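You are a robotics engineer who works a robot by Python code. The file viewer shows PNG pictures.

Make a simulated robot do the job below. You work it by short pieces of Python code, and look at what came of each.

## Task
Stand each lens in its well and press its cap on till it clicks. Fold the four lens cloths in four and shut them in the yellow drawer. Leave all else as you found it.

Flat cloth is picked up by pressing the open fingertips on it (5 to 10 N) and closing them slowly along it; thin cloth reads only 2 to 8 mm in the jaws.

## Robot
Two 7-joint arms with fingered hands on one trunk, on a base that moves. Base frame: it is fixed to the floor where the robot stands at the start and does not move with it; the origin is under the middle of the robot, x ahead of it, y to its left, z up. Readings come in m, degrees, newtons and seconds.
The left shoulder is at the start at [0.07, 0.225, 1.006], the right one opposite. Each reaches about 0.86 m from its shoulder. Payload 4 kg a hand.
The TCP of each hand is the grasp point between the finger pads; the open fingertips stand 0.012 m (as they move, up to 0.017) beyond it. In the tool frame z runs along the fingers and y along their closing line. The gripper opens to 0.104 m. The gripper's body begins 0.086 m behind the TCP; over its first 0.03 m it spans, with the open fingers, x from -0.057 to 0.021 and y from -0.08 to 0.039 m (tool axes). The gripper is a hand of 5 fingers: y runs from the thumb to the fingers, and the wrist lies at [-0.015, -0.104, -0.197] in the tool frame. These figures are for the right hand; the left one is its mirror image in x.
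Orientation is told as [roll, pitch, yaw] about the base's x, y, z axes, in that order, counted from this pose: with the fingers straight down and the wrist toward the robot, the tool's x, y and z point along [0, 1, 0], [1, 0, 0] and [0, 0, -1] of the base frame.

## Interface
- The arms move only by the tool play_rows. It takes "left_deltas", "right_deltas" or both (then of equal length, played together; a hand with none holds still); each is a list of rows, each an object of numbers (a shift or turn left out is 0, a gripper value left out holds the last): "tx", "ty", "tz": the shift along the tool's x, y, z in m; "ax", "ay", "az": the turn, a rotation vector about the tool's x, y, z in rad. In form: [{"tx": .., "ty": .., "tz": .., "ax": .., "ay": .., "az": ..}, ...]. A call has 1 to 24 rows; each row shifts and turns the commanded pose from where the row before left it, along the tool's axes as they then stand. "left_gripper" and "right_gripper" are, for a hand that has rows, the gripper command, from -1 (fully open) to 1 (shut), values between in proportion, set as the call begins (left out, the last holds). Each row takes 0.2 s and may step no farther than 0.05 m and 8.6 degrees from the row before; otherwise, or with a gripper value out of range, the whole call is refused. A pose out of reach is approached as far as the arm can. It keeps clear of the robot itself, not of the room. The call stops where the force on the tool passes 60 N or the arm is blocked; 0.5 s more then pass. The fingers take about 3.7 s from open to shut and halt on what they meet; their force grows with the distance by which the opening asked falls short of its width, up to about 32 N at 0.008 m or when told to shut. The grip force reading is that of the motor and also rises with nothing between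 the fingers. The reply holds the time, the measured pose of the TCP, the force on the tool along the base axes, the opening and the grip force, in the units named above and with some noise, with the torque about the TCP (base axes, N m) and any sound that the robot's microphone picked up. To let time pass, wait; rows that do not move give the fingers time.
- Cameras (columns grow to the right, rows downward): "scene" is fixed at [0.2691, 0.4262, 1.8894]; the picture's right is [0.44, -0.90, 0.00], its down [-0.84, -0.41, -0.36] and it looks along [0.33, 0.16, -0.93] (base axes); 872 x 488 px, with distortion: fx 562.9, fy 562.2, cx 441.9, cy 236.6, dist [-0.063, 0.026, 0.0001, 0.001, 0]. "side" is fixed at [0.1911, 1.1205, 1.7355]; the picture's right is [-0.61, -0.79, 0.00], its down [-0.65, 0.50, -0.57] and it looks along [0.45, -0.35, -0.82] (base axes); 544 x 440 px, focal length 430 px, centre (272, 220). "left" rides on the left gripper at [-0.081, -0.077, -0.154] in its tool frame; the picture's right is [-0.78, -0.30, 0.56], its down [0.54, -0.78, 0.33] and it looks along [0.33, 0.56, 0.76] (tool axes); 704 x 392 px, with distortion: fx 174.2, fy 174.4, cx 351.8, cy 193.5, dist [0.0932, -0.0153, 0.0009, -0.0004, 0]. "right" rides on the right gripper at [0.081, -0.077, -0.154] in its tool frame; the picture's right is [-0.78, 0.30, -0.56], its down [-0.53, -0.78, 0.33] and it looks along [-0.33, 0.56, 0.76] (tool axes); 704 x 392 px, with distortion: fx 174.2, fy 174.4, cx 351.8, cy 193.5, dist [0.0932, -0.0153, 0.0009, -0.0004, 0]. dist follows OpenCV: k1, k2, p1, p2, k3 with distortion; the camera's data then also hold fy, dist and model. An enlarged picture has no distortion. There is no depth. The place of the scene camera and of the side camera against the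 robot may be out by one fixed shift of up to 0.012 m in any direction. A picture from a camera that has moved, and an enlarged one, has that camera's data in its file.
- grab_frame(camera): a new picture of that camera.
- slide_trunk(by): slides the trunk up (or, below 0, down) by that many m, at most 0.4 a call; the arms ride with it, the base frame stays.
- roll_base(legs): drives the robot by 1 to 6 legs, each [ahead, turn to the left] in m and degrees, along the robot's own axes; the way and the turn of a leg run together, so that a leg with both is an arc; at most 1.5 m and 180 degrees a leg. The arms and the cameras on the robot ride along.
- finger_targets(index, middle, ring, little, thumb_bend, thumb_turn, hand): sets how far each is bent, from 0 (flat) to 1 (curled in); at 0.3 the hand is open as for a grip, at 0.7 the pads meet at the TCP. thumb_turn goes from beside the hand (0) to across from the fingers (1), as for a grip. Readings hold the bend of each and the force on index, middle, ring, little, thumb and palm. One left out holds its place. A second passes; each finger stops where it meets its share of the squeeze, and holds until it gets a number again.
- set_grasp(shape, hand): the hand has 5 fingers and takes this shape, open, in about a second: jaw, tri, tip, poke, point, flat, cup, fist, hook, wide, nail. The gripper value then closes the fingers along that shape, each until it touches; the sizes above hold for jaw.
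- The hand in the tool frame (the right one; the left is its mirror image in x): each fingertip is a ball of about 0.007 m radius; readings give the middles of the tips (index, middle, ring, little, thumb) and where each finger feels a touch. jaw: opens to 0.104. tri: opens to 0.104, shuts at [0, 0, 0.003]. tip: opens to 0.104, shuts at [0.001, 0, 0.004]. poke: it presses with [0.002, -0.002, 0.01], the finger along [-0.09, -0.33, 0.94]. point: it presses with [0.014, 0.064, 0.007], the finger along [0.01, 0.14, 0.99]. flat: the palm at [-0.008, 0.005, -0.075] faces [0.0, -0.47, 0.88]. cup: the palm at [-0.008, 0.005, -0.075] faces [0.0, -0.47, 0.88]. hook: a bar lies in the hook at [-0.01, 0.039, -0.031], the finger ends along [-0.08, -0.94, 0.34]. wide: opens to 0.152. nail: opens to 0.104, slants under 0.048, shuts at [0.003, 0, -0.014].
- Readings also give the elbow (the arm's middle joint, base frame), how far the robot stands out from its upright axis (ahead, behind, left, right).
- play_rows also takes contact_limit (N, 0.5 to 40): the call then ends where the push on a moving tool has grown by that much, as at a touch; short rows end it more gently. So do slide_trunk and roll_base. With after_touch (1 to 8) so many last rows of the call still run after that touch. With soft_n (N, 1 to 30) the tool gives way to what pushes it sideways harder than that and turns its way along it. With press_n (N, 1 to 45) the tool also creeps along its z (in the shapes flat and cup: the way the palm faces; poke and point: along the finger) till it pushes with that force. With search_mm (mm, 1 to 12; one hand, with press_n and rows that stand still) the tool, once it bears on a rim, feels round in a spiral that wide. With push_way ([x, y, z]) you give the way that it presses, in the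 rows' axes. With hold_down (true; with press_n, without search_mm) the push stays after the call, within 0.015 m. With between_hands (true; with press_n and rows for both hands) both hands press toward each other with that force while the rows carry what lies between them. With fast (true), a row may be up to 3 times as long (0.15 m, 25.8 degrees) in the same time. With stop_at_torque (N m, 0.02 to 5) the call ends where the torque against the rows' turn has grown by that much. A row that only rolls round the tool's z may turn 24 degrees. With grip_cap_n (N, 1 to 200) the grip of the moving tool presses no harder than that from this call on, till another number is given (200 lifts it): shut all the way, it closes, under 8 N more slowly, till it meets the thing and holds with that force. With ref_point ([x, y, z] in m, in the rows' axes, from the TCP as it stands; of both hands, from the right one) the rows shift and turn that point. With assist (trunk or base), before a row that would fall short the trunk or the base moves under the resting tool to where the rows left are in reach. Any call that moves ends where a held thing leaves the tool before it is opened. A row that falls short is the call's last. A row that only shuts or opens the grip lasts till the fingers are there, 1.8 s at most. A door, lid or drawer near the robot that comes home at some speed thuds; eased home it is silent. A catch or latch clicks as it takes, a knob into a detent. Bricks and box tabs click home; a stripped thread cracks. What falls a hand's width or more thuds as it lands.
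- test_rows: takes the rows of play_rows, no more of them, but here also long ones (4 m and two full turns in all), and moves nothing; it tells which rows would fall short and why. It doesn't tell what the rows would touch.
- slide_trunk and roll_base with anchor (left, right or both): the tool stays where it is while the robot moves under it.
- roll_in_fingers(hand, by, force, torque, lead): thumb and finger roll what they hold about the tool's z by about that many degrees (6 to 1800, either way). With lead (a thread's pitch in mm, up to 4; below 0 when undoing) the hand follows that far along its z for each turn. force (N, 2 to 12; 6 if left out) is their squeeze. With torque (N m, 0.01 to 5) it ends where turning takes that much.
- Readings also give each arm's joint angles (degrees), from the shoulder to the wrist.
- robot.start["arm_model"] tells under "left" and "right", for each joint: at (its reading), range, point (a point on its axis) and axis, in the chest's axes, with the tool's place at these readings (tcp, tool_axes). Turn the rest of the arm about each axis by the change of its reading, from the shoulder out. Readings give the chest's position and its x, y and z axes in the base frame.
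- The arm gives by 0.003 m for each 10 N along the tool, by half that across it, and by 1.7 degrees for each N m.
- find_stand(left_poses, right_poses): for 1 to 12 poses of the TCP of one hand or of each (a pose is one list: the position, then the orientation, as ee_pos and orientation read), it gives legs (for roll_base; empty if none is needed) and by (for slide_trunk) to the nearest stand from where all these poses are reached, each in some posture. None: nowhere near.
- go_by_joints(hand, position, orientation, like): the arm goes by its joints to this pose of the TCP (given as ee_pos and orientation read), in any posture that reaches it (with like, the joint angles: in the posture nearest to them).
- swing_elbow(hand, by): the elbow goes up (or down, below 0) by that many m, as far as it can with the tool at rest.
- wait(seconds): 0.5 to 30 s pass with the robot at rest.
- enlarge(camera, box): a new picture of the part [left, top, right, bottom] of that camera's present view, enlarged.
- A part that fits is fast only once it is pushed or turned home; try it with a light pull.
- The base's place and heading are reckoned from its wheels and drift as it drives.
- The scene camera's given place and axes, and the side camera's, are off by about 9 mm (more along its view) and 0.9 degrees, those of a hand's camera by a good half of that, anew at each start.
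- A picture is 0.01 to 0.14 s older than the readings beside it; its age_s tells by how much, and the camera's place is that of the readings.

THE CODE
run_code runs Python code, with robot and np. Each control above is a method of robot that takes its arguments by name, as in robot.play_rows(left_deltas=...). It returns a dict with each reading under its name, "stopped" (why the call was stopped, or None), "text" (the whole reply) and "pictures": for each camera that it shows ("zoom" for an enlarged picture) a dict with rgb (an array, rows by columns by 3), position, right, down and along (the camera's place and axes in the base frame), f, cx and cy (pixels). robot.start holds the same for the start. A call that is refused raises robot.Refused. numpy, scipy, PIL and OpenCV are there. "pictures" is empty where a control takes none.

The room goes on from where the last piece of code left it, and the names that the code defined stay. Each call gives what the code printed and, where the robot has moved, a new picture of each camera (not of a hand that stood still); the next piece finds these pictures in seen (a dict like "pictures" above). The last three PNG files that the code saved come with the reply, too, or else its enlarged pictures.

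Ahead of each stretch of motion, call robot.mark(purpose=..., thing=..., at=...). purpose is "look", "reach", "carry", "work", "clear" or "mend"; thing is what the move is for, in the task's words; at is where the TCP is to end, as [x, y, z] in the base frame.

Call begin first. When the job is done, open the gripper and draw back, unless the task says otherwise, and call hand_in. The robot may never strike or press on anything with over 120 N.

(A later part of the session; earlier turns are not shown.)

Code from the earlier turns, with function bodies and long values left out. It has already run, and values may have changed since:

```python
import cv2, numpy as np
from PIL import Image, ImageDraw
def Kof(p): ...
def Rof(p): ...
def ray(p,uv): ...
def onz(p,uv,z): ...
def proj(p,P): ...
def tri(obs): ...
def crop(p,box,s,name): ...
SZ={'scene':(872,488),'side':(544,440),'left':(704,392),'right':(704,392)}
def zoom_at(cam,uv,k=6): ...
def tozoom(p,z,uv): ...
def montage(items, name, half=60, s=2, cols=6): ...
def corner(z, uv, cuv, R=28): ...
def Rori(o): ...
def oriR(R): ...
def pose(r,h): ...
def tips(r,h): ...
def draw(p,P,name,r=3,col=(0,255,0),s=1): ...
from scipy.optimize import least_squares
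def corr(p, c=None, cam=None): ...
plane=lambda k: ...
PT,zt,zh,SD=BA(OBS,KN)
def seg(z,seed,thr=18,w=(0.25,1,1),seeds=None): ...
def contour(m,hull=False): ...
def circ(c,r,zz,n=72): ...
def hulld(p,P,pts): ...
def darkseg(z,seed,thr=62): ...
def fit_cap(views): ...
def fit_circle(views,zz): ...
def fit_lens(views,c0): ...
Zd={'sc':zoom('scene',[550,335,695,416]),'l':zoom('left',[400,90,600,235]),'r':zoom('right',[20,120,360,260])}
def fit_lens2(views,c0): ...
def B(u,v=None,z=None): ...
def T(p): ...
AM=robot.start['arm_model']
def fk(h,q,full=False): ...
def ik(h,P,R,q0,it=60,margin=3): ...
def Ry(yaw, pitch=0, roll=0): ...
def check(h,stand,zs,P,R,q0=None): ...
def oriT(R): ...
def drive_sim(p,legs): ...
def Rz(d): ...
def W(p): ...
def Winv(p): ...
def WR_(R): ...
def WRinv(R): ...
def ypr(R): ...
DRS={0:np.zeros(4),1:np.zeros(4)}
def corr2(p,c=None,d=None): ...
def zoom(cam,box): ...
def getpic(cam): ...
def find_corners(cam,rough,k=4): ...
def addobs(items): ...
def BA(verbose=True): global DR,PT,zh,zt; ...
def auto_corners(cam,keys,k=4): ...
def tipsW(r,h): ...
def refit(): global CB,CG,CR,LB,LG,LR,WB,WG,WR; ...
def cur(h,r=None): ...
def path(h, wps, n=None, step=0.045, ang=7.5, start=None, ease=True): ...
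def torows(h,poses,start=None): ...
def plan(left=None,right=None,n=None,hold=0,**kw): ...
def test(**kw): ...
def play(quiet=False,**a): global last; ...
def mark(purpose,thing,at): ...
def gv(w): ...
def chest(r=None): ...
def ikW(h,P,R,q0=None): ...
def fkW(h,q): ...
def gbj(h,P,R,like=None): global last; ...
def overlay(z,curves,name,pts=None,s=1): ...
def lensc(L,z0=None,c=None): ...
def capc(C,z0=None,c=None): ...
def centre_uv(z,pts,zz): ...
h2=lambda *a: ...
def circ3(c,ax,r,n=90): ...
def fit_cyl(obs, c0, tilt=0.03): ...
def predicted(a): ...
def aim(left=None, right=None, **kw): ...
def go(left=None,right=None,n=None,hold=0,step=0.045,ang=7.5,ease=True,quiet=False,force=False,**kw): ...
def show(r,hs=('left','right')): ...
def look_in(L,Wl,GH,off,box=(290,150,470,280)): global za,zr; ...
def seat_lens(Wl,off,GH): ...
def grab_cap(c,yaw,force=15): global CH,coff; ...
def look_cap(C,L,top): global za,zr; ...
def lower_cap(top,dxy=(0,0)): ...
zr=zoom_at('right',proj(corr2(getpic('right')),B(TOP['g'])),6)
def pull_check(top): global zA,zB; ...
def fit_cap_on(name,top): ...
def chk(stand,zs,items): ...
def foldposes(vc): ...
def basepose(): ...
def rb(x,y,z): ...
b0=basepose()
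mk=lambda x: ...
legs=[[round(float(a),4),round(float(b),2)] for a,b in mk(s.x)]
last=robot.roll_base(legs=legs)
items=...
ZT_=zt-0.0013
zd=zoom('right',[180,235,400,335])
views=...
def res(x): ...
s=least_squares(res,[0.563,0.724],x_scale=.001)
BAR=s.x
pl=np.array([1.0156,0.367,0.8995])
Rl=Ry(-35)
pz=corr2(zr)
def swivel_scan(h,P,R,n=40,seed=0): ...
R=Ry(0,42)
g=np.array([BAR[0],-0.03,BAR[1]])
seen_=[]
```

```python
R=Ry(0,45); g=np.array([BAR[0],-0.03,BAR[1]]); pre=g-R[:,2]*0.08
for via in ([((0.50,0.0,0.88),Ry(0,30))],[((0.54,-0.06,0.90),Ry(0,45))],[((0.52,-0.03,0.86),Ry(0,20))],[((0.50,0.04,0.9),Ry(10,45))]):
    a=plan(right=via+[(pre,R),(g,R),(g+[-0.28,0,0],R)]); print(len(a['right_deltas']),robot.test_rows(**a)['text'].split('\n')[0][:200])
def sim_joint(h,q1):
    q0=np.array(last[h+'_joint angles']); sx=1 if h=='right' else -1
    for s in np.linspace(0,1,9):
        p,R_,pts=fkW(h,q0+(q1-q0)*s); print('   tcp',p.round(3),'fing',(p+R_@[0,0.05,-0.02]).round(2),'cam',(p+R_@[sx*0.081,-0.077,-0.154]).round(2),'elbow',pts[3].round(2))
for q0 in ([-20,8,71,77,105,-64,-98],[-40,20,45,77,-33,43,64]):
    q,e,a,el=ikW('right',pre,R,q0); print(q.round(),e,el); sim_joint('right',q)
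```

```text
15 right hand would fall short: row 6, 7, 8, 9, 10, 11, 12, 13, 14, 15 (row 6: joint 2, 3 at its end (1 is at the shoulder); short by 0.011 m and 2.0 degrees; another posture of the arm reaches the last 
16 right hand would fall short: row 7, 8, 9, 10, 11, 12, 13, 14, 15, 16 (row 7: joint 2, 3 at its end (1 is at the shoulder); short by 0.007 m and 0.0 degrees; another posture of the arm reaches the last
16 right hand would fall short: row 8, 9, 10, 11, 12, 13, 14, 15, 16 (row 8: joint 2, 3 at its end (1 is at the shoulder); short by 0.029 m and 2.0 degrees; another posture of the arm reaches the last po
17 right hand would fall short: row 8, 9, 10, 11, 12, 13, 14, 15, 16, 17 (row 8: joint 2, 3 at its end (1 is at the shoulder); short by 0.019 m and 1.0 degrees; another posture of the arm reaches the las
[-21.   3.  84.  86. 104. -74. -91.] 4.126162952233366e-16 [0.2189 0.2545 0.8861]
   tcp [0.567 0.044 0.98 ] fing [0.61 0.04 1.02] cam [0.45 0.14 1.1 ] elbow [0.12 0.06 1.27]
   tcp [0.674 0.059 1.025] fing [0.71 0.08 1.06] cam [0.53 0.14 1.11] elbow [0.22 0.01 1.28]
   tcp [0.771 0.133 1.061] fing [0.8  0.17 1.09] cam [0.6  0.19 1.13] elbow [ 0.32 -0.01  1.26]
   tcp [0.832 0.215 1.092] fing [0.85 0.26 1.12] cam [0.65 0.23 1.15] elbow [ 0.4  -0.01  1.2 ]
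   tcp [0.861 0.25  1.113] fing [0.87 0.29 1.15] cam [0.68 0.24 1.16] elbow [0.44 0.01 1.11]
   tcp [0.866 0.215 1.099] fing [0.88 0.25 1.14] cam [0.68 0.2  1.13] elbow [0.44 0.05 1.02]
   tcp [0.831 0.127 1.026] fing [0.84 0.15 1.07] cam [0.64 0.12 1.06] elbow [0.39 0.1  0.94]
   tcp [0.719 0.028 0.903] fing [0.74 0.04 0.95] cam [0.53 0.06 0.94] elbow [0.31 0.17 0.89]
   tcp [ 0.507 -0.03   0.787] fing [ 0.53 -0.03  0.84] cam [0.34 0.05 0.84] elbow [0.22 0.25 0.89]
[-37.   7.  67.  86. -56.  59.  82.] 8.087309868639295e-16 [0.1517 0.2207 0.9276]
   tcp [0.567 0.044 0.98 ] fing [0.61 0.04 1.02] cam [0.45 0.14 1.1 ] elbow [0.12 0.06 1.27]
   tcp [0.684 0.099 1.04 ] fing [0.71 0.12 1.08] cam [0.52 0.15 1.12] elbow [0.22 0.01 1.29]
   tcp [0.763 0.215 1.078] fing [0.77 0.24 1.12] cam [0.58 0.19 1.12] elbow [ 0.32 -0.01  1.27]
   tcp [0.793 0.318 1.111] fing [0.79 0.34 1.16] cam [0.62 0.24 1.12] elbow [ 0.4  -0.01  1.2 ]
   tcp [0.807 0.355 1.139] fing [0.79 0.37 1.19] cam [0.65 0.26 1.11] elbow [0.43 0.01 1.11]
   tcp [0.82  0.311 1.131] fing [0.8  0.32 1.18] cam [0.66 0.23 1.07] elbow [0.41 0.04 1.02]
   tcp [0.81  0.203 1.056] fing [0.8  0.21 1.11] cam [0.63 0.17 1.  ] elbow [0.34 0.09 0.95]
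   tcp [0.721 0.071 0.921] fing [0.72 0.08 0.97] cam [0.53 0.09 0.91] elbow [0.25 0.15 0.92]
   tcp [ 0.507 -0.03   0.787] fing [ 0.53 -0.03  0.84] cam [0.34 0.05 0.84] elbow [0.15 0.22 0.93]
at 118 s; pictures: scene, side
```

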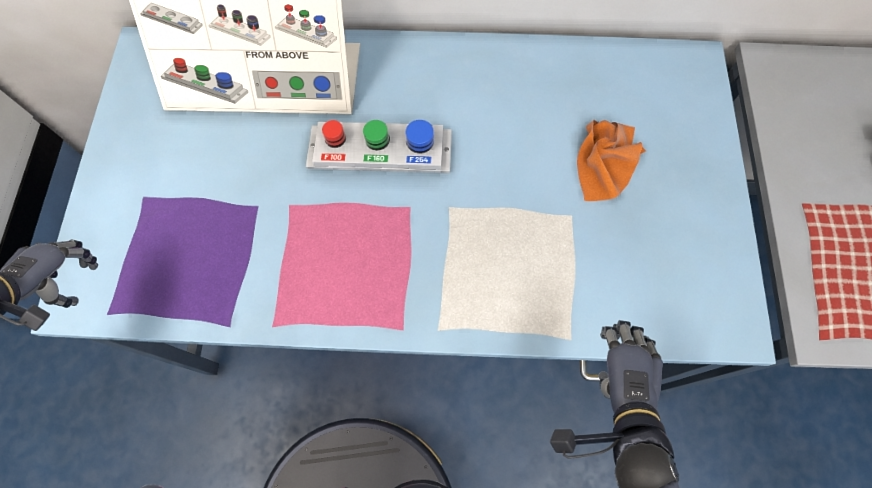

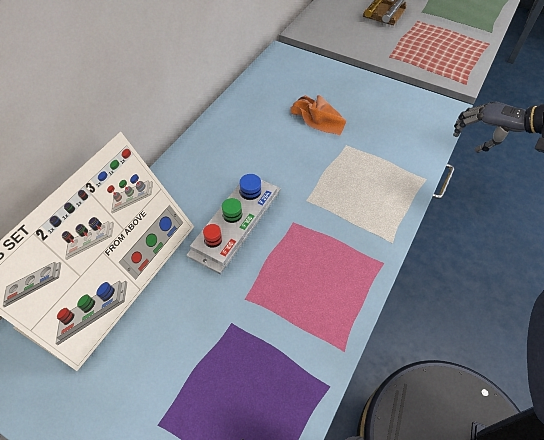

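```python
for pitch in (36,40,45):
  R=Ry(0,pitch); pre=g-R[:,2]*0.08
  for via in ([((0.58,-0.10,0.93),Ry(0,pitch))],[((0.56,-0.14,0.90),Ry(0,30))],[((0.62,-0.06,0.95),Ry(0,10)),((0.53,-0.06,0.88),Ry(0,20))],[((0.52,-0.08,0.86),Ry(-10,20))],[]):
    a=plan(right=via+[(pre,R),(g,R),(g+[-0.28,0,0],R)]); print(pitch,len(a['right_deltas']),robot.test_rows(**a)['text'].split('\n')[0][:130])
R=Ry(0,45); pre=g-R[:,2]*0.08
for q0 in ([-50,73,-30,77,84,71,3],[-59,53,6,77,52,50,12]):
    q,e,a,el=ikW('right',pre,R,q0); print(q.round(),e,el); sim_joint('right',q)
```

```text
36 17 every row is in reach
36 18 every row is in reach
36 17 every row is in reach
36 16 right hand would fall short: row 9, 10, 11, 12, 13, 14, 15, 16 (row 9: joint 2, 3 at its end (1 is at the shoulder); short by 0.01
36 14 right hand would fall short: row 7, 8, 9, 10, 11, 12, 13, 14 (row 7: joint 2, 3 at its end (1 is at the shoulder); short by 0.023 
40 17 right hand would fall short: row 9, 10, 11, 12, 13, 14, 15, 16, 17 (row 9: joint 2, 3 at its end (1 is at the shoulder); short by 
40 18 every row is in reach
40 18 every row is in reach
40 17 right hand would fall short: row 9, 10, 11, 12, 13, 14, 15, 16, 17 (row 9: joint 2, 3 at its end (1 is at the shoulder); short by 
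40 14 right hand would fall short: row 6, 7, 8, 9, 10, 11, 12, 13, 14 (row 6: joint 2, 3 at its end (1 is at the shoulder); short by 0.0
45 17 right hand would fall short: row 9, 10, 11, 12, 13, 14, 15, 16, 17 (row 9: joint 2, 3 at its end (1 is at the shoulder); short by 
45 18 every row is in reach
45 18 every row is in reach
45 17 right hand would fall short: row 9, 10, 11, 12, 13, 14, 15, 16, 17 (row 9: joint 2, 3 at its end (1 is at the shoulder); short by 
45 14 right hand would fall short: row 6, 7, 8, 9, 10, 11, 12, 13, 14 (row 6: joint 2, 3 at its end (1 is at the shoulder); short by 0.0
[-25.  86. -79.  86.  99.  96.   2.] 4.2001807449902774e-16 [ 0.3673 -0.0152  1.1524]
   tcp [0.567 0.044 0.98 ] fing [0.61 0.04 1.02] cam [0.45 0.14 1.1 ] elbow [0.12 0.06 1.27]
   tcp [0.587 0.048 0.969] fing [0.63 0.05 1.01] cam [0.46 0.12 1.09] elbow [0.17 0.04 1.3 ]
   tcp [0.607 0.052 0.952] fing [0.65 0.06 0.99] cam [0.47 0.11 1.07] elbow [0.23 0.02 1.32]
   tcp [0.622 0.055 0.929] fing [0.66 0.06 0.97] cam [0.48 0.09 1.04] elbow [0.28 0.01 1.32]
   tcp [0.629 0.054 0.9  ] fing [0.66 0.06 0.94] cam [0.48 0.08 1.01] elbow [ 0.33 -0.    1.3 ]
   tcp [0.625 0.045 0.867] fing [0.66 0.05 0.91] cam [0.47 0.07 0.97] elbow [ 0.37 -0.01  1.27]
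   tcp [0.605 0.028 0.833] fing [0.63 0.03 0.88] cam [0.44 0.07 0.92] elbow [ 0.38 -0.01  1.23]
   tcp [0.567 0.002 0.804] fing [0.59 0.   0.85] cam [0.4  0.06 0.88] elbow [ 0.38 -0.02  1.19]
   tcp [ 0.507 -0.03   0.787] fing [ 0.53 -0.03  0.84] cam [0.34 0.05 0.84] elbow [ 0.37 -0.02  1.15]
[-51.  15.  51.  86. -29.  47.  66.] 5.721958498152797e-16 [0.112  0.1688 0.9855]
   tcp [0.567 0.044 0.98 ] fing [0.61 0.04 1.02] cam [0.45 0.14 1.1 ] elbow [0.12 0.06 1.27]
   tcp [0.668 0.085 1.017] fing [0.7  0.1  1.05] cam [0.51 0.15 1.11] elbow [0.22 0.01 1.3 ]
   tcp [0.745 0.183 1.027] fing [0.77 0.21 1.07] cam [0.57 0.18 1.1 ] elbow [ 0.32 -0.01  1.28]
   tcp [0.784 0.283 1.029] fing [0.79 0.31 1.07] cam [0.61 0.23 1.08] elbow [ 0.39 -0.01  1.22]
   tcp [0.801 0.334 1.032] fing [0.8  0.35 1.08] cam [0.63 0.25 1.05] elbow [ 0.41 -0.    1.13]
   tcp [0.81  0.314 1.015] fing [0.81 0.32 1.07] cam [0.63 0.24 1.01] elbow [0.38 0.02 1.04]
   tcp [0.792 0.225 0.955] fing [0.79 0.23 1.01] cam [0.6  0.19 0.95] elbow [0.31 0.06 0.98]
   tcp [0.701 0.096 0.862] fing [0.71 0.1  0.92] cam [0.51 0.12 0.88] elbow [0.21 0.11 0.96]
   tcp [ 0.507 -0.03   0.787] fing [ 0.53 -0.03  0.84] cam [0.34 0.05 0.84] elbow [0.11 0.17 0.99]
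at 118 s; pictures: scene, side
```

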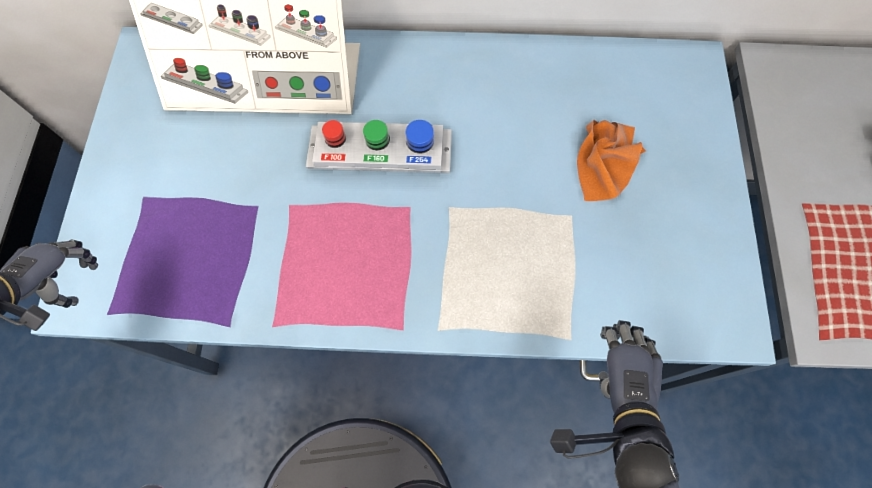

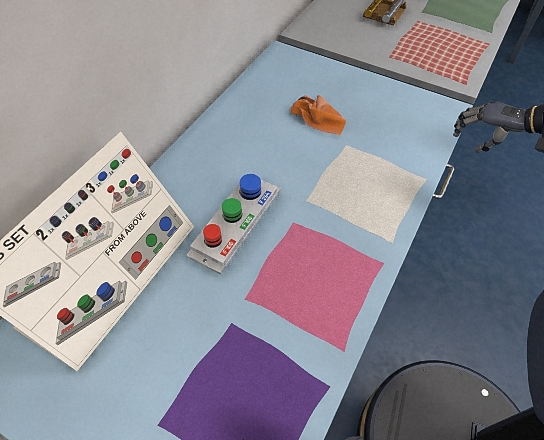

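```python
R=Ry(0,45); pre=g-R[:,2]*0.06
mark('reach','yellow drawer',g)
go(right=[((0.62,-0.06,0.95),Ry(0,10)),((0.53,-0.06,0.88),Ry(0,20)),(pre,R)],right_gripper=gv(0.036))
zd=zoom('right',[200,130,500,330])
overlay(zd,[B(np.c_[np.full(40,BAR[0]),np.linspace(0.015,-0.115,40),np.full(40,BAR[1])])],'a.png',pts=tipsW(last,'right'),s=2)
test(right=[(g,R),(g+[-0.28,0,0],R)])
```

```text
t 121.2 stopped None
  right pos [ 0.5209 -0.0303  0.7728] ypr [ 0.1 45.1  0.1] F [1.0, 1.6, -0.8] w 0.0357 g 0.1 [0.0, 0.0, 0.1, 0.1, 0.0, 0.0] elb [ 0.41 -0.01  1.13] q [  34.   81. -145.   84.  108.  102.    4.]
{'right_deltas': 9} every row is in reach
right fingertips at the last pose, as now bent (base frame): [[0.279, 0.09, 0.744], [0.286, 0.074, 0.744], [0.29, 0.059, 0.747], [0.289, 0.042, 0.757], [0.247, 0.071, 0.708]]
at 121 s; pictures: scene, right, side, a.png
```

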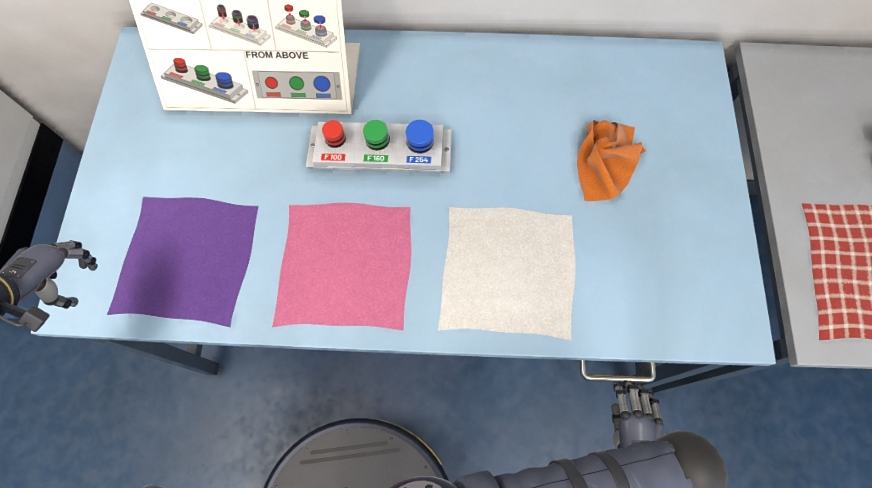

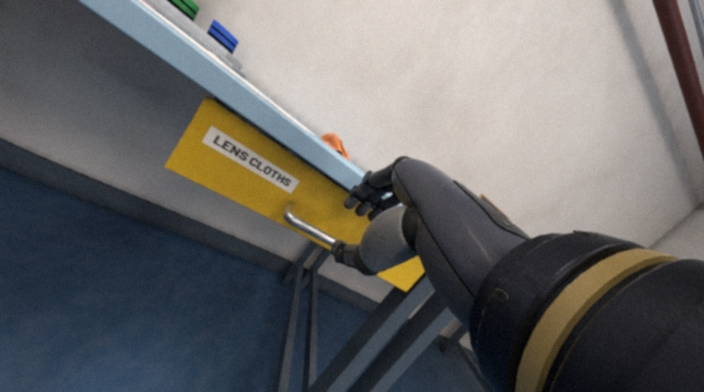

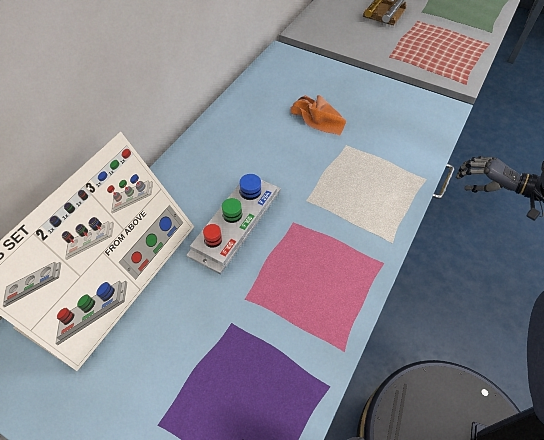

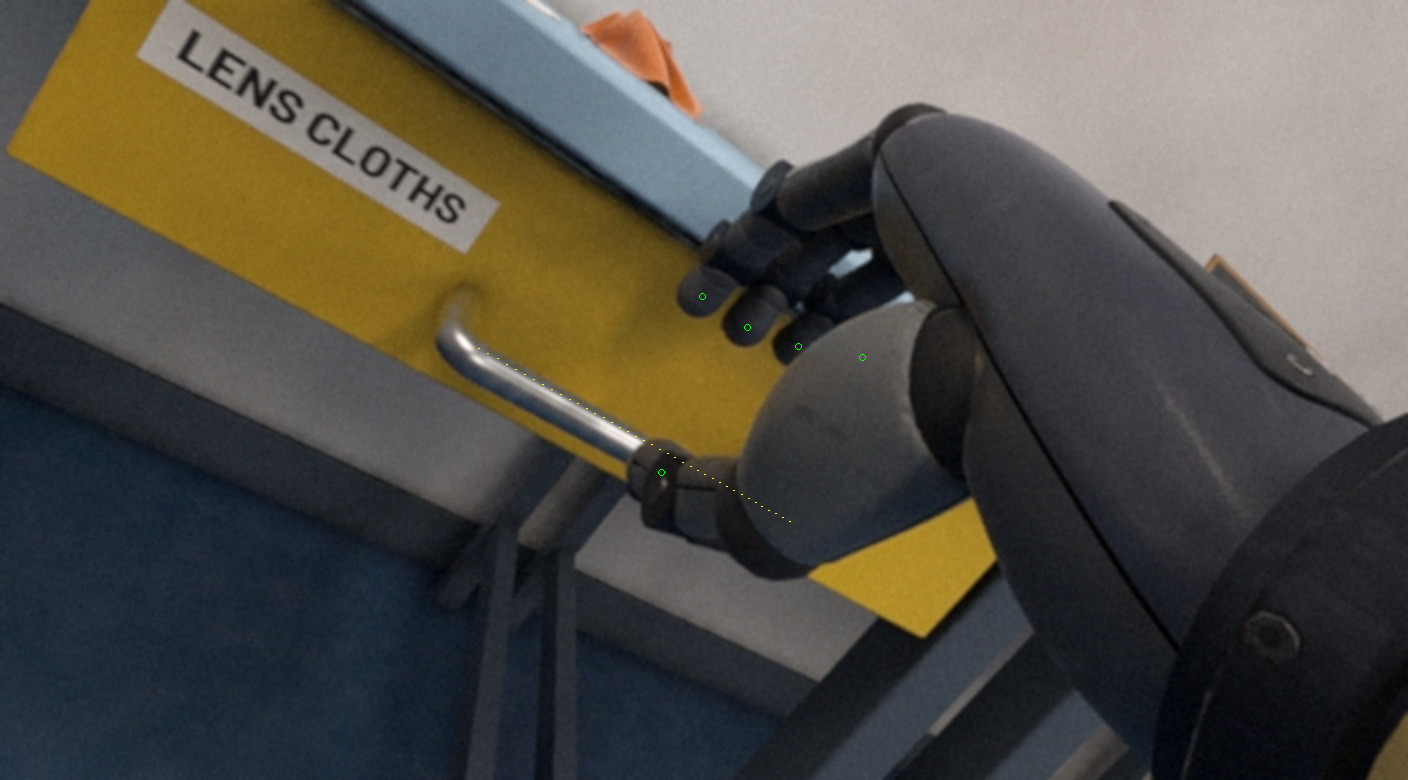

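```python
views.append((zd,h2((490,370),(560,407),(620,439))))
s=least_squares(res,[0.563,0.724],x_scale=.001); print(s.x,s.fun.round(1)); BAR=s.x
R=Ry(0,45); g=np.array([BAR[0],-0.03,BAR[1]])+R[:,2]*0.003
go(right=[(g,R)],step=0.025)
play(right_deltas=[{'tx':0.0}],right_gripper=1,grip_cap_n=25); print(last['right_fingertips'])
mark('work','yellow drawer',g+[-0.16,0,0])
if last['right_grip_width']>0.005:
    go(right=[(g+[-0.16,0,0],R)],step=0.015,soft_n=8)
```

```text
[0.5641 0.7258] [ 1.1  0.5  0.2 -0.8 -0.2 -0.9  0.6 -0.7 -1.7  0.7  0.1 -0.3]
t 123.1 stopped None
  right pos [ 0.5661 -0.0306  0.7231] ypr [-0.4 45.   0.2] F [1.0, 3.2, -0.8] w 0.0357 g 0.0 [0.0, 0.0, 0.0, 0.0, 0.1, 0.1] elb [0.41 0.01 1.09] q [  23.   74. -128.   73.  110.   94.    7.]
t 125.4 stopped None
  right pos [ 0.5667 -0.0308  0.7219] ypr [ 0.5 44.9 -0.7] F [3.3, 2.8, -0.7] w 0.0047 g 24.8 [10.0, 5.0, 2.7, 7.2, 21.5, 0.0] elb [0.41 0.01 1.09] q [  23.   74. -128.   73.  110.   94.    6.]
[[0.0065, 0.0089, 0.0031], [-0.0095, 0.008, 0.0034], [-0.0276, 0.0115, 0.0003], [-0.0427, 0.0086, -0.0121], [0.0013, -0.0078, 0.0022]]
at 125 s; pictures: scene, right, side
```

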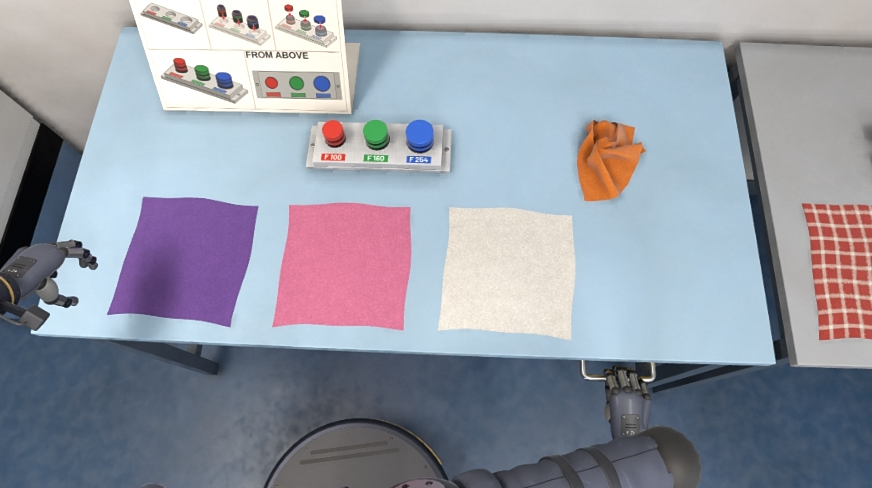

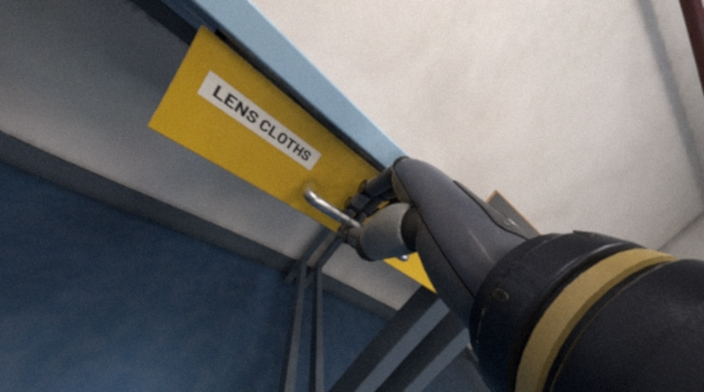

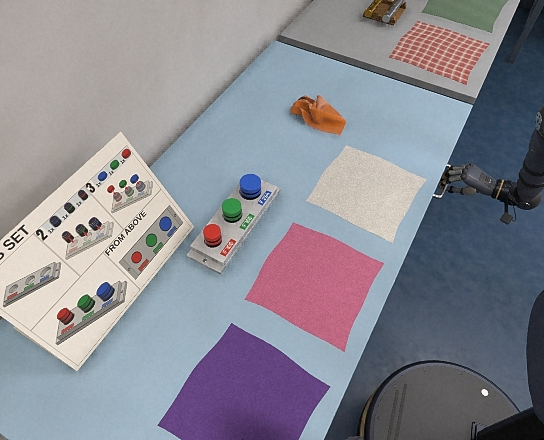

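```python
p,R=cur('right')
go(right=[(p+[-0.16,0,0],R)],step=0.016,soft_n=8); print(last['right_fingertips'])
```

```text
t 128.1 stopped None
  right pos [ 0.4085 -0.0313  0.7214] ypr [ 0.5 44.9 -0.7] F [3.3, 4.9, 1.0] w 0.0043 g 24.6 [10.1, 4.9, 2.3, 5.4, 21.3, 0.0] elb [0.36 0.02 1.04] q [  -2.   66. -126.   67.  117.  116.    9.]
[[0.0065, 0.0089, 0.0031], [-0.0096, 0.0096, 0.0029], [-0.0276, 0.0115, 0.0003], [-0.0427, 0.0086, -0.0121], [0.001, -0.0068, 0.0025]]
at 128 s; pictures: scene, right, side
```

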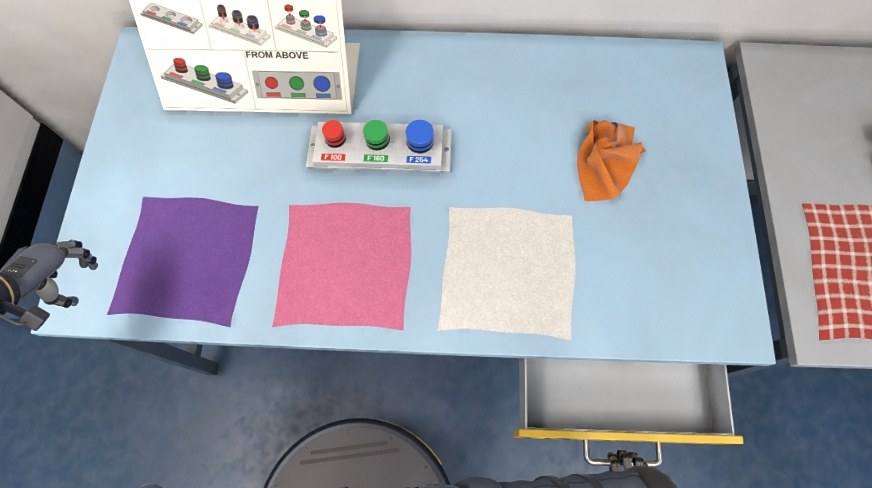

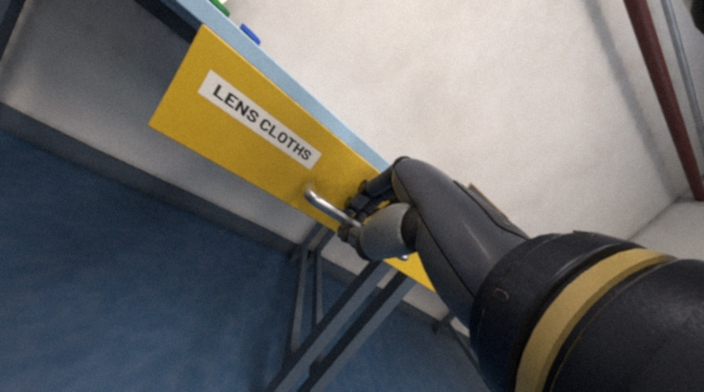

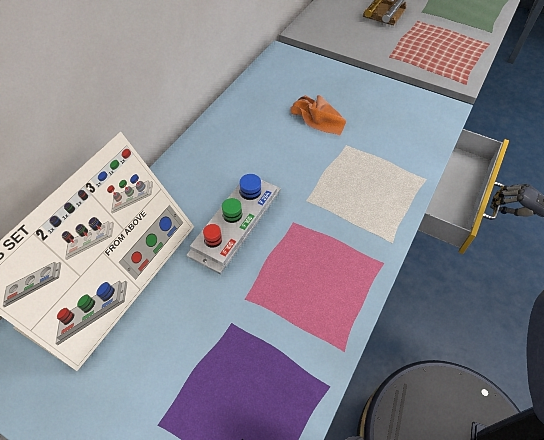

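```python
p,R=cur('right'); bar=p-R[:,2]*0.003
R2=Ry(0.3,26); mark('work','yellow drawer',p+[-0.15,0,0])
a=plan(right=[(bar+[-0.07,0,0]+R2[:,2]*0.003,R2),(bar+[-0.15,0,0]+R2[:,2]*0.003,R2)],step=0.012)
t=robot.test_rows(**a)['text']; print(t)
if t.startswith('every'): play(**a,right_gripper=1,grip_cap_n=14,contact_limit=12)
```

```text
every row is in reach
right fingertips at the last pose, as now bent (base frame): [[0.244, 0.075, 0.722], [0.251, 0.06, 0.722], [0.259, 0.045, 0.726], [0.257, 0.027, 0.735], [0.234, 0.065, 0.716]]
t 134.6 stopped None
  right pos [ 0.2573 -0.0312  0.7207] ypr [ 0.4 26.4 -0.4] F [5.2, 3.6, -1.0] w 0.004 g 13.7 [4.5, 2.6, 0.9, 7.0, 12.7, 0.1] elb [0.3  0.01 1.06] q [ -30.   66. -109.   68.  107.  110.    6.]
at 135 s; pictures: scene, right, side
```

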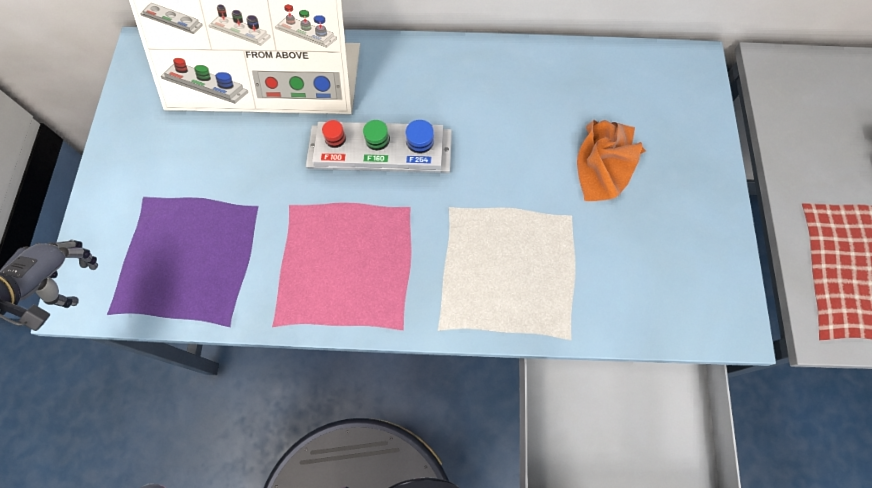

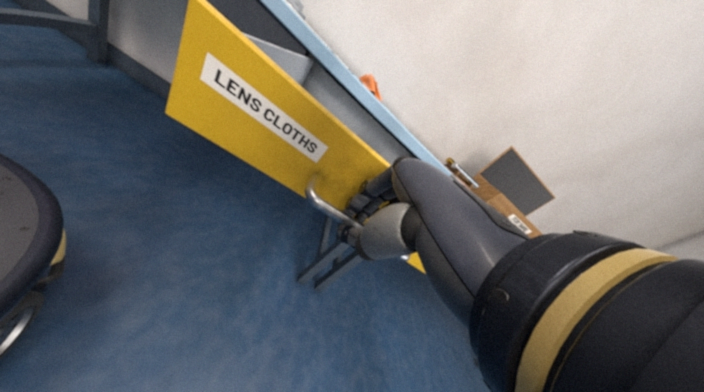

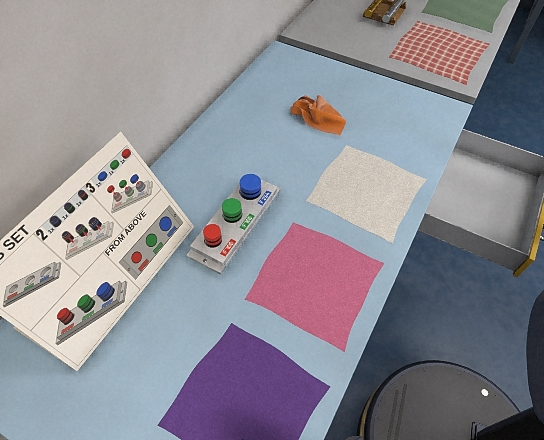

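```python
def topview(cam,u0,u1,v0,v1,z=None,res=0.0005,grid=True,pic=None):
    z=ZT_+0.002 if z is None else z
    if pic is None:
        full=getpic(cam); c=proj(corr2(full),B(np.array([[u0,v0,z],[u0,v1,z],[u1,v0,z],[u1,v1,z]])))
        W_,H_=SZ[cam]; lo=np.maximum(c.min(0)-4,0); hi=np.minimum(c.max(0)+4,[W_,H_])
        pic=zoom(cam,[lo[0],lo[1],hi[0],hi[1]])
    uu=np.arange(u1,u0,-res); vv=np.arange(v1,v0,-res); U,V=np.meshgrid(uu,vv,indexing='ij')
    q=proj(corr2(pic),B(np.c_[U.ravel(),V.ravel(),np.full(U.size,z)])).reshape(*U.shape,2).astype(np.float32)
    img=cv2.remap(pic['rgb'],q[...,0],q[...,1],cv2.INTER_CUBIC)
    tv={'img':img,'u1':u1,'v1':v1,'res':res,'pic':pic}
    im=Image.fromarray(img); d=ImageDraw.Draw(im)
    if grid:
        for u in np.arange(np.ceil(u0/.05)*.05,u1,.05):
            d.text((1,(u1-u)/res-5),'%.2f'%u,fill=(255,255,0))
            for v in np.arange(np.ceil(v0/.05)*.05,v1,.05):
                x,y=(v1-v)/res,(u1-u)/res; d.line([x-3,y,x+3,y],fill=(0,0,0)); d.line([x,y-3,x,y+3],fill=(0,0,0))
        for v in np.arange(np.ceil(v0/.05)*.05,v1,.05): d.text(((v1-v)/res-10,1),'%.2f'%v,fill=(255,255,0))
    tv['im']=im; return tv
def tvuv(tv,px): px=np.array(px,float); return np.stack([tv['u1']-px[...,1]*tv['res'],tv['v1']-px[...,0]*tv['res']],-1)
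def tvpx(tv,uv): uv=np.array(uv,float); return np.stack([(tv['v1']-uv[...,1])/tv['res'],(tv['u1']-uv[...,0])/tv['res']],-1)
def clothmask(tv,seed,thr=22):
    s=tvpx(tv,seed).round().astype(int); return seg({'rgb':tv['img']},(int(s[0]),int(s[1])),thr,w=(0.15,1,1))
def edge_mid(C,a,b):
    i,j=[np.argmin(np.linalg.norm(C-x,axis=1)) for x in(a,b)]; n=len(C)
    idx=np.arange(i,i+(j-i)%n+1)%n if (j-i)%n<n/2 else np.arange(i,i-(i-j)%n-1,-1)%n
    P=C[idx][::8]; P=np.r_[P,[C[j]]]; s=np.r_[0,np.cumsum(np.linalg.norm(np.diff(P,axis=0),axis=1))]
    return np.array([np.interp(s[-1]/2,s,P[:,k]) for k in(0,1)]),s[-1]
MID={}
for c,vc in (('u',0.825),('p',0.503),('w',0.185)):
    tv=topview('scene',0.59,0.92,vc-0.16,vc+0.16); C=tvuv(tv,contour(clothmask(tv,(0.75,vc),22 if c!='w' else 11)))
    K={k:T(PT[c+k])[:2] for k in('FL','FR','NL','NR')}
    (mL,lL),(mR,lR)=edge_mid(C,K['FL'],K['NL']),edge_mid(C,K['FR'],K['NR']); MID[c]=(mL,mR)
    print(c,K,mL,lL,mR,lR,edge_mid(C,K['FL'],K['FR']),edge_mid(C,K['NL'],K['NR']))
za=zoom('scene',[490,340,770,488]); zb=zoom('side',[410,115,544,290])
Image.fromarray(za['rgb']).save('a.png'); Image.fromarray(zb['rgb']).resize((1088,880)).save('b.png')
```

```text
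u {'FL': array([0.8809, 0.9413]), 'FR': array([0.8685, 0.6923]), 'NL': array([0.6297, 0.9561]), 'NR': array([0.6169, 0.7078])} [0.755  0.9462] 0.2523668507206092 [0.742  0.6933] 0.2524676699920979 (array([0.8825, 0.816 ]), np.float64(0.24945459785913923)) (array([0.629 , 0.8316]), np.float64(0.2491485958777773))
p {'FL': array([0.8731, 0.6297]), 'FR': array([0.8783, 0.3808]), 'NL': array([0.6208, 0.628 ]), 'NR': array([0.6259, 0.3788])} [0.7474 0.6265] 0.2523448846338138 [0.752  0.3735] 0.25196499509862746 (array([0.883 , 0.5056]), np.float64(0.24921120634986288)) (array([0.6295, 0.5032]), np.float64(0.2493640309786503))
w {'FL': array([0.8802, 0.303 ]), 'FR': array([0.8723, 0.0537]), 'NL': array([0.6282, 0.3144]), 'NR': array([0.6199, 0.0653])} [0.7541 0.3072] 0.2531800774757134 [0.7454 0.0533] 0.2527142015106667 (array([0.884 , 0.1783]), np.float64(0.2513335405232382)) (array([0.63  , 0.1899]), np.float64(0.2504276985979283))
at 135 s; pictures: a.png, b.png
```

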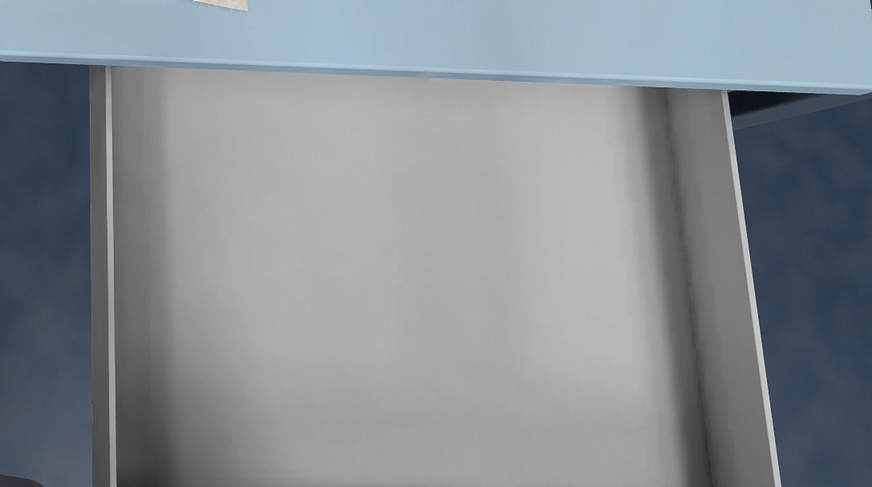

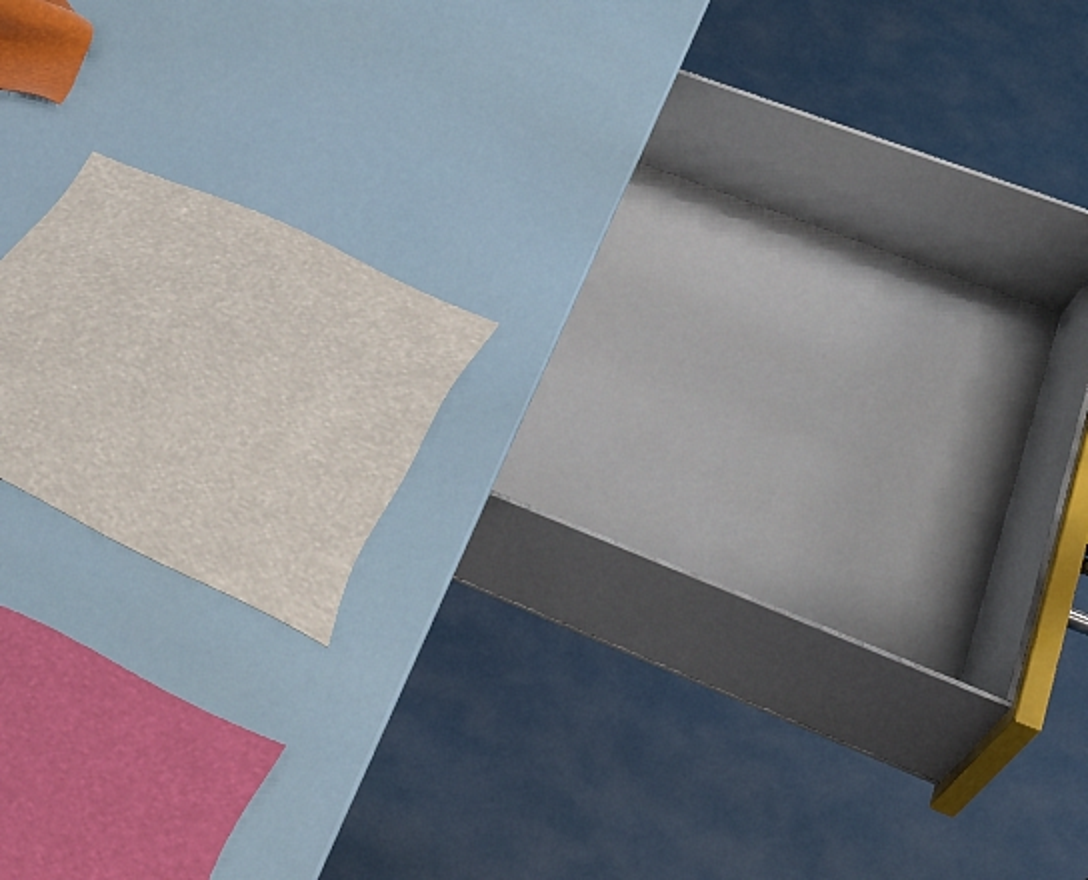

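```python
def line_u(views,x0):
    def res(x):
        r=[]
        for z,pts in views:
            a,b=proj(corr2(z),B(np.array([[0.35,x[0],x[1]],[0.55,x[0],x[1]]]))); d=(b-a)/np.linalg.norm(b-a)
            r+=[(np.array(q)-a)@[-d[1],d[0]] for q in pts]
        return r
    s=least_squares(res,x0,x_scale=.001); return s.x,s.fun.round(1)
print('left top',line_u([(za,[(108,70),(113,480)]),(zb,h2((495,494),(1005,704)))],[0.14,0.78]))
print('right top',line_u([(za,[(725,95),(777,480)]),(zb,h2((685,72),(1080,208)))],[-0.23,0.78]))
print('right floor',line_u([(za,[(667,95),(711,480)]),(zb,h2((645,165),(1055,312)))],[-0.23,0.7]))
print('front inner corners',T(onz(corr2(zb),h2((1058,314),(962,680)),0.70)),T(onz(corr2(zb),h2((1012,707)),0.78)),T(onz(corr2(zb),h2((1035,728)),0.79)))
def pinch_poses(c,inset=0.019,yaw=8):
    mL,mR=MID[c]; d=(mL-mR)/np.linalg.norm(mL-mR); a=np.degrees(np.arctan2(d[1],d[0]))-90
    return np.r_[mL-d*inset,0],Ry(a-yaw),np.r_[mR+d*inset,0],Ry(a+yaw),a
PL,RL,PR,RR,ang0=pinch_poses('u'); print(PL,PR,ang0)
p,R=cur('right')
wr_=[(p-R[:,2]*0.04,R),((0.27,-0.02,0.87),Ry(0,15)),((0.52,0.05,0.93),Ry(10,0)),((0.70,0.35,0.93),Ry(15)),(PR+[0,-0.04,0.89],RR),(PR+[0,0,0.86],RR)]
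a=plan(right=wr_,step=0.049); print(len(a['right_deltas']))
a=plan(right=wr_[:4],step=0.049); print(len(a['right_deltas']),robot.test_rows(**a)['text'].split('\n')[0])
```

```text
left top (array([0.1447, 0.7794]), array([-0.2,  0.2,  0.3, -0.3]))
right top (array([-0.2396,  0.7811]), array([ 0.4, -0.4,  0.1, -0.1]))
right floor (array([-0.2397,  0.6993]), array([ 2.1, -1.9,  0.1, -0.1]))
front inner corners [[ 0.3159 -0.2377  0.7   ]
 [ 0.3132  0.0728  0.7   ]] [0.3099 0.1457 0.78  ] [0.3005 0.1613 0.79  ]
[0.7541 0.9272 0.    ] [0.743  0.7122 0.    ] -2.9519308383832197
25
18 right hand would fall short: row 16, 17, 18 (row 16: joint 2, 5 at its end (1 is at the shoulder); short by 0.011 m and 0.0 degrees; another posture of the arm reaches the last pose; with assist the robot looks for a place from which the rows are in reach)
at 135 s; pictures: scene, side
```

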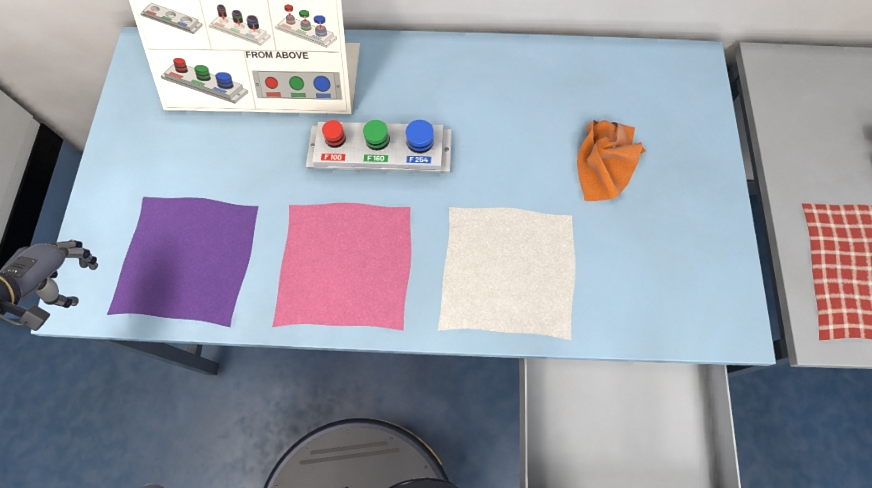

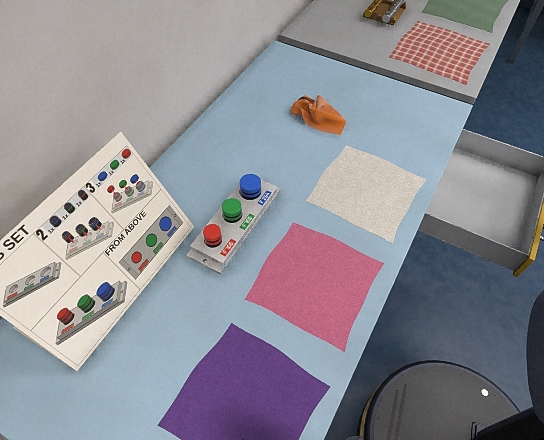

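```python
p,R=cur('right'); mark('clear','yellow drawer',(0.36,-0.02,0.92))
play(right_deltas=[{'tx':0.0}],right_gripper=gv(0.034))
go(right=[(p-R[:,2]*0.04+[-0.005,0,0],R),((0.25,-0.03,0.85),Ry(0,12)),((0.38,-0.03,0.93),Ry(0,0))])
q,e,a,el=ikW('right',PR+[0,-0.03,0.93],RR,[55,0,-71,79,14,-87,71]); print(q.round(),e,el); sim_joint('right',q)
for w in ([((0.62,-0.02,0.93),Ry(0)),((0.76,0.35,0.93),Ry(5)),(PR+[0,-0.04,0.89],RR),(PR+[0,0,0.86],RR)],[((0.62,0.05,0.93),Ry(-15)),((0.76,0.35,0.93),Ry(0)),(PR+[0,-0.04,0.89],RR),(PR+[0,0,0.86],RR)],[((0.62,0.05,0.93),Ry(15,-10)),((0.76,0.35,0.93),Ry(20)),(PR+[0,-0.04,0.89],RR),(PR+[0,0,0.86],RR)]):
    a=plan(right=w,step=0.049); print(len(a['right_deltas']),robot.test_rows(**a)['text'].split('\n')[0][:200])
```

```text
t 136.1 stopped None
  right pos [ 0.2565 -0.0305  0.7214] ypr [ 0.1 26.3  0.2] F [0.8, 1.7, 0.3] w 0.0341 g 0.0 [0.0, 0.8, 0.0, 0.0, 0.0, 0.1] elb [0.3  0.01 1.06] q [ -30.   66. -109.   68.  106.  110.    7.]
t 138.2 stopped None
  right pos [ 0.3804 -0.0302  0.9299] ypr [-0.  -0.6  0.2] F [0.7, 1.3, 0.6] w 0.035 g 0.1 [0.0, 0.0, 0.0, 0.0, 0.0, 0.1] elb [0.49 0.06 1.33] q [-41. 126. -98. 118.  90.  83.  16.]
[ 78.   7. -88.  92.  41. -91.  89.] 5.383794727051534e-16 [0.6479 0.3475 1.1243]
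   tcp [ 0.38 -0.03  0.93] fing [ 0.43 -0.03  0.95] cam [0.3  0.05 1.08] elbow [0.49 0.06 1.33]
   tcp [0.337 0.038 0.822] fing [0.39 0.02 0.83] cam [0.3  0.08 1.  ] elbow [0.42 0.01 1.29]
   tcp [0.338 0.141 0.73 ] fing [0.39 0.13 0.73] cam [0.33 0.13 0.92] elbow [ 0.39 -0.01  1.21]
   tcp [0.374 0.256 0.669] fing [0.43 0.25 0.66] cam [0.39 0.21 0.85] elbow [ 0.38 -0.01  1.12]
   tcp [0.436 0.366 0.642] fing [0.49 0.37 0.63] cam [0.47 0.32 0.82] elbow [0.42 0.03 1.05]
   tcp [0.519 0.463 0.65 ] fing [0.57 0.47 0.64] cam [0.56 0.44 0.84] elbow [0.49 0.09 1.01]
   tcp [0.611 0.548 0.699] fing [0.66 0.56 0.69] cam [0.62 0.56 0.89] elbow [0.56 0.17 1.01]
   tcp [0.695 0.622 0.794] fing [0.75 0.63 0.8 ] cam [0.66 0.67 0.98] elbow [0.62 0.26 1.05]
   tcp [0.743 0.682 0.93 ] fing [0.79 0.69 0.95] cam [0.66 0.76 1.08] elbow [0.65 0.35 1.12]
22 every row is in reach
21 every row is in reach
21 right hand would fall short: row 16, 17, 18, 19, 20, 21 (row 16: joint 1, 2 at its end (1 is at the shoulder); short by 0.021 m and 1.0 degrees; another posture of the arm reaches the last pose; with
at 138 s; pictures: scene, right, side
```

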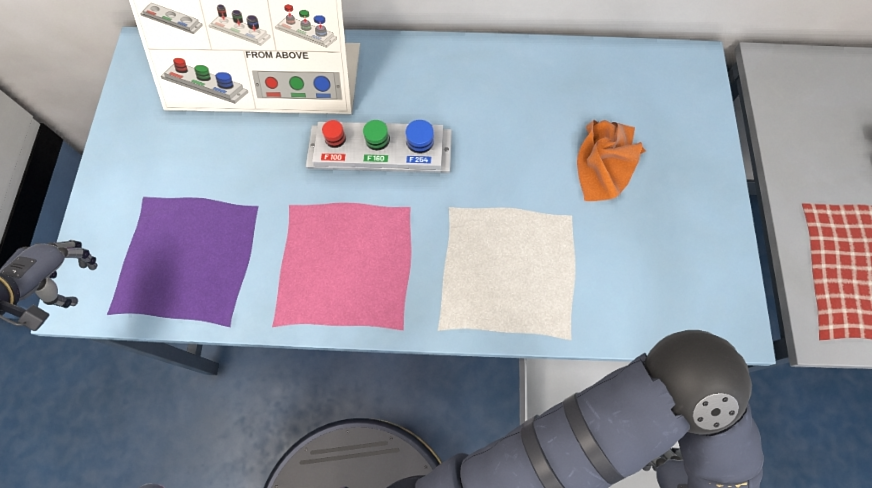

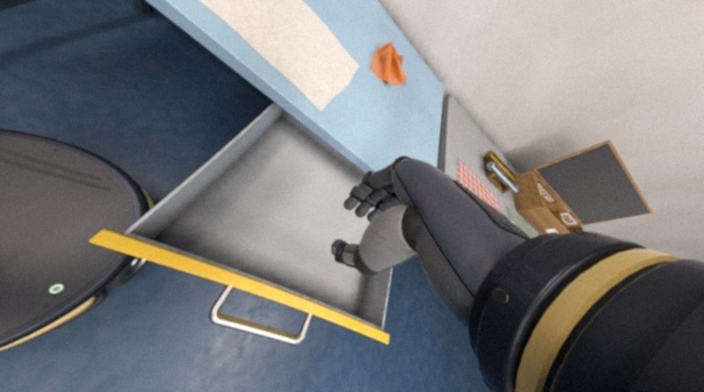

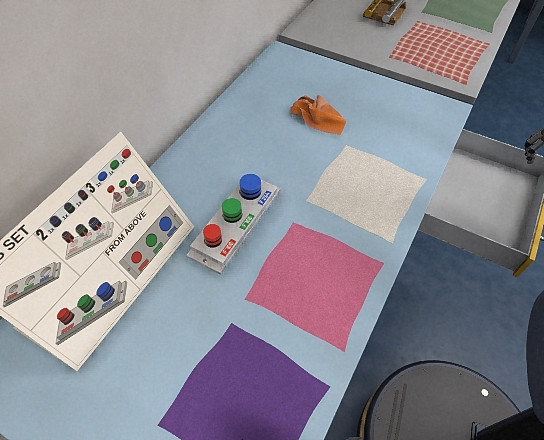

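```python
mark('reach','purple lens cloth',PR+[0,0,0.835])
go(right=[((0.62,0.05,0.93),Ry(-15)),((0.76,0.35,0.93),Ry(0)),(PR+[0,-0.04,0.89],RR),(PR+[0,0,0.855],RR)],left=[(PL+[-0.02,0,0.91],RL),(PL+[0,0,0.855],RL)],step=0.048,right_gripper=gv(0.045),left_gripper=gv(0.045))
print(last['left_fingertips'],last['right_fingertips'])
tv=topview('scene',0.59,0.92,0.62,1.0); tv['im'].save('a.png')
```

```text
t 145.8 stopped None
  left pos [0.7536 0.9275 0.8544] ypr [-10.7  -0.2  -0.2] F [0.2, -2.2, -2.2] w 0.045 g 0.0 [0.0, 0.0, 0.0, 0.0, 0.0, 0.0] elb [0.35 1.02 1.03] q [ 38.  51. -40.  91.  58. -59.   5.]
  right pos [0.7433 0.7119 0.8555] ypr [ 5.2  0.4 -0.1] F [1.1, 1.4, 0.8] w 0.044 g 0.0 [0.0, 0.1, 0.0, 0.1, 0.0, 0.0] elb [0.62 0.38 1.07] q [ 67.   1. -88.  82.  30. -86.  87.]
[[-0.0085, 0.0291, 0.0045], [0.0088, 0.0308, 0.0035], [0.0253, -0.0077, -0.0547], [0.0364, -0.008, -0.0627], [0.0005, -0.0299, 0.0033]] [[0.0061, 0.0296, 0.004], [-0.0108, 0.0306, 0.0046], [-0.0277, 0.03, 0.0008], [-0.0433, 0.0316, -0.0126], [-0.0001, -0.0302, 0.0033]]
at 146 s; pictures: scene, right, left, side, a.png
```

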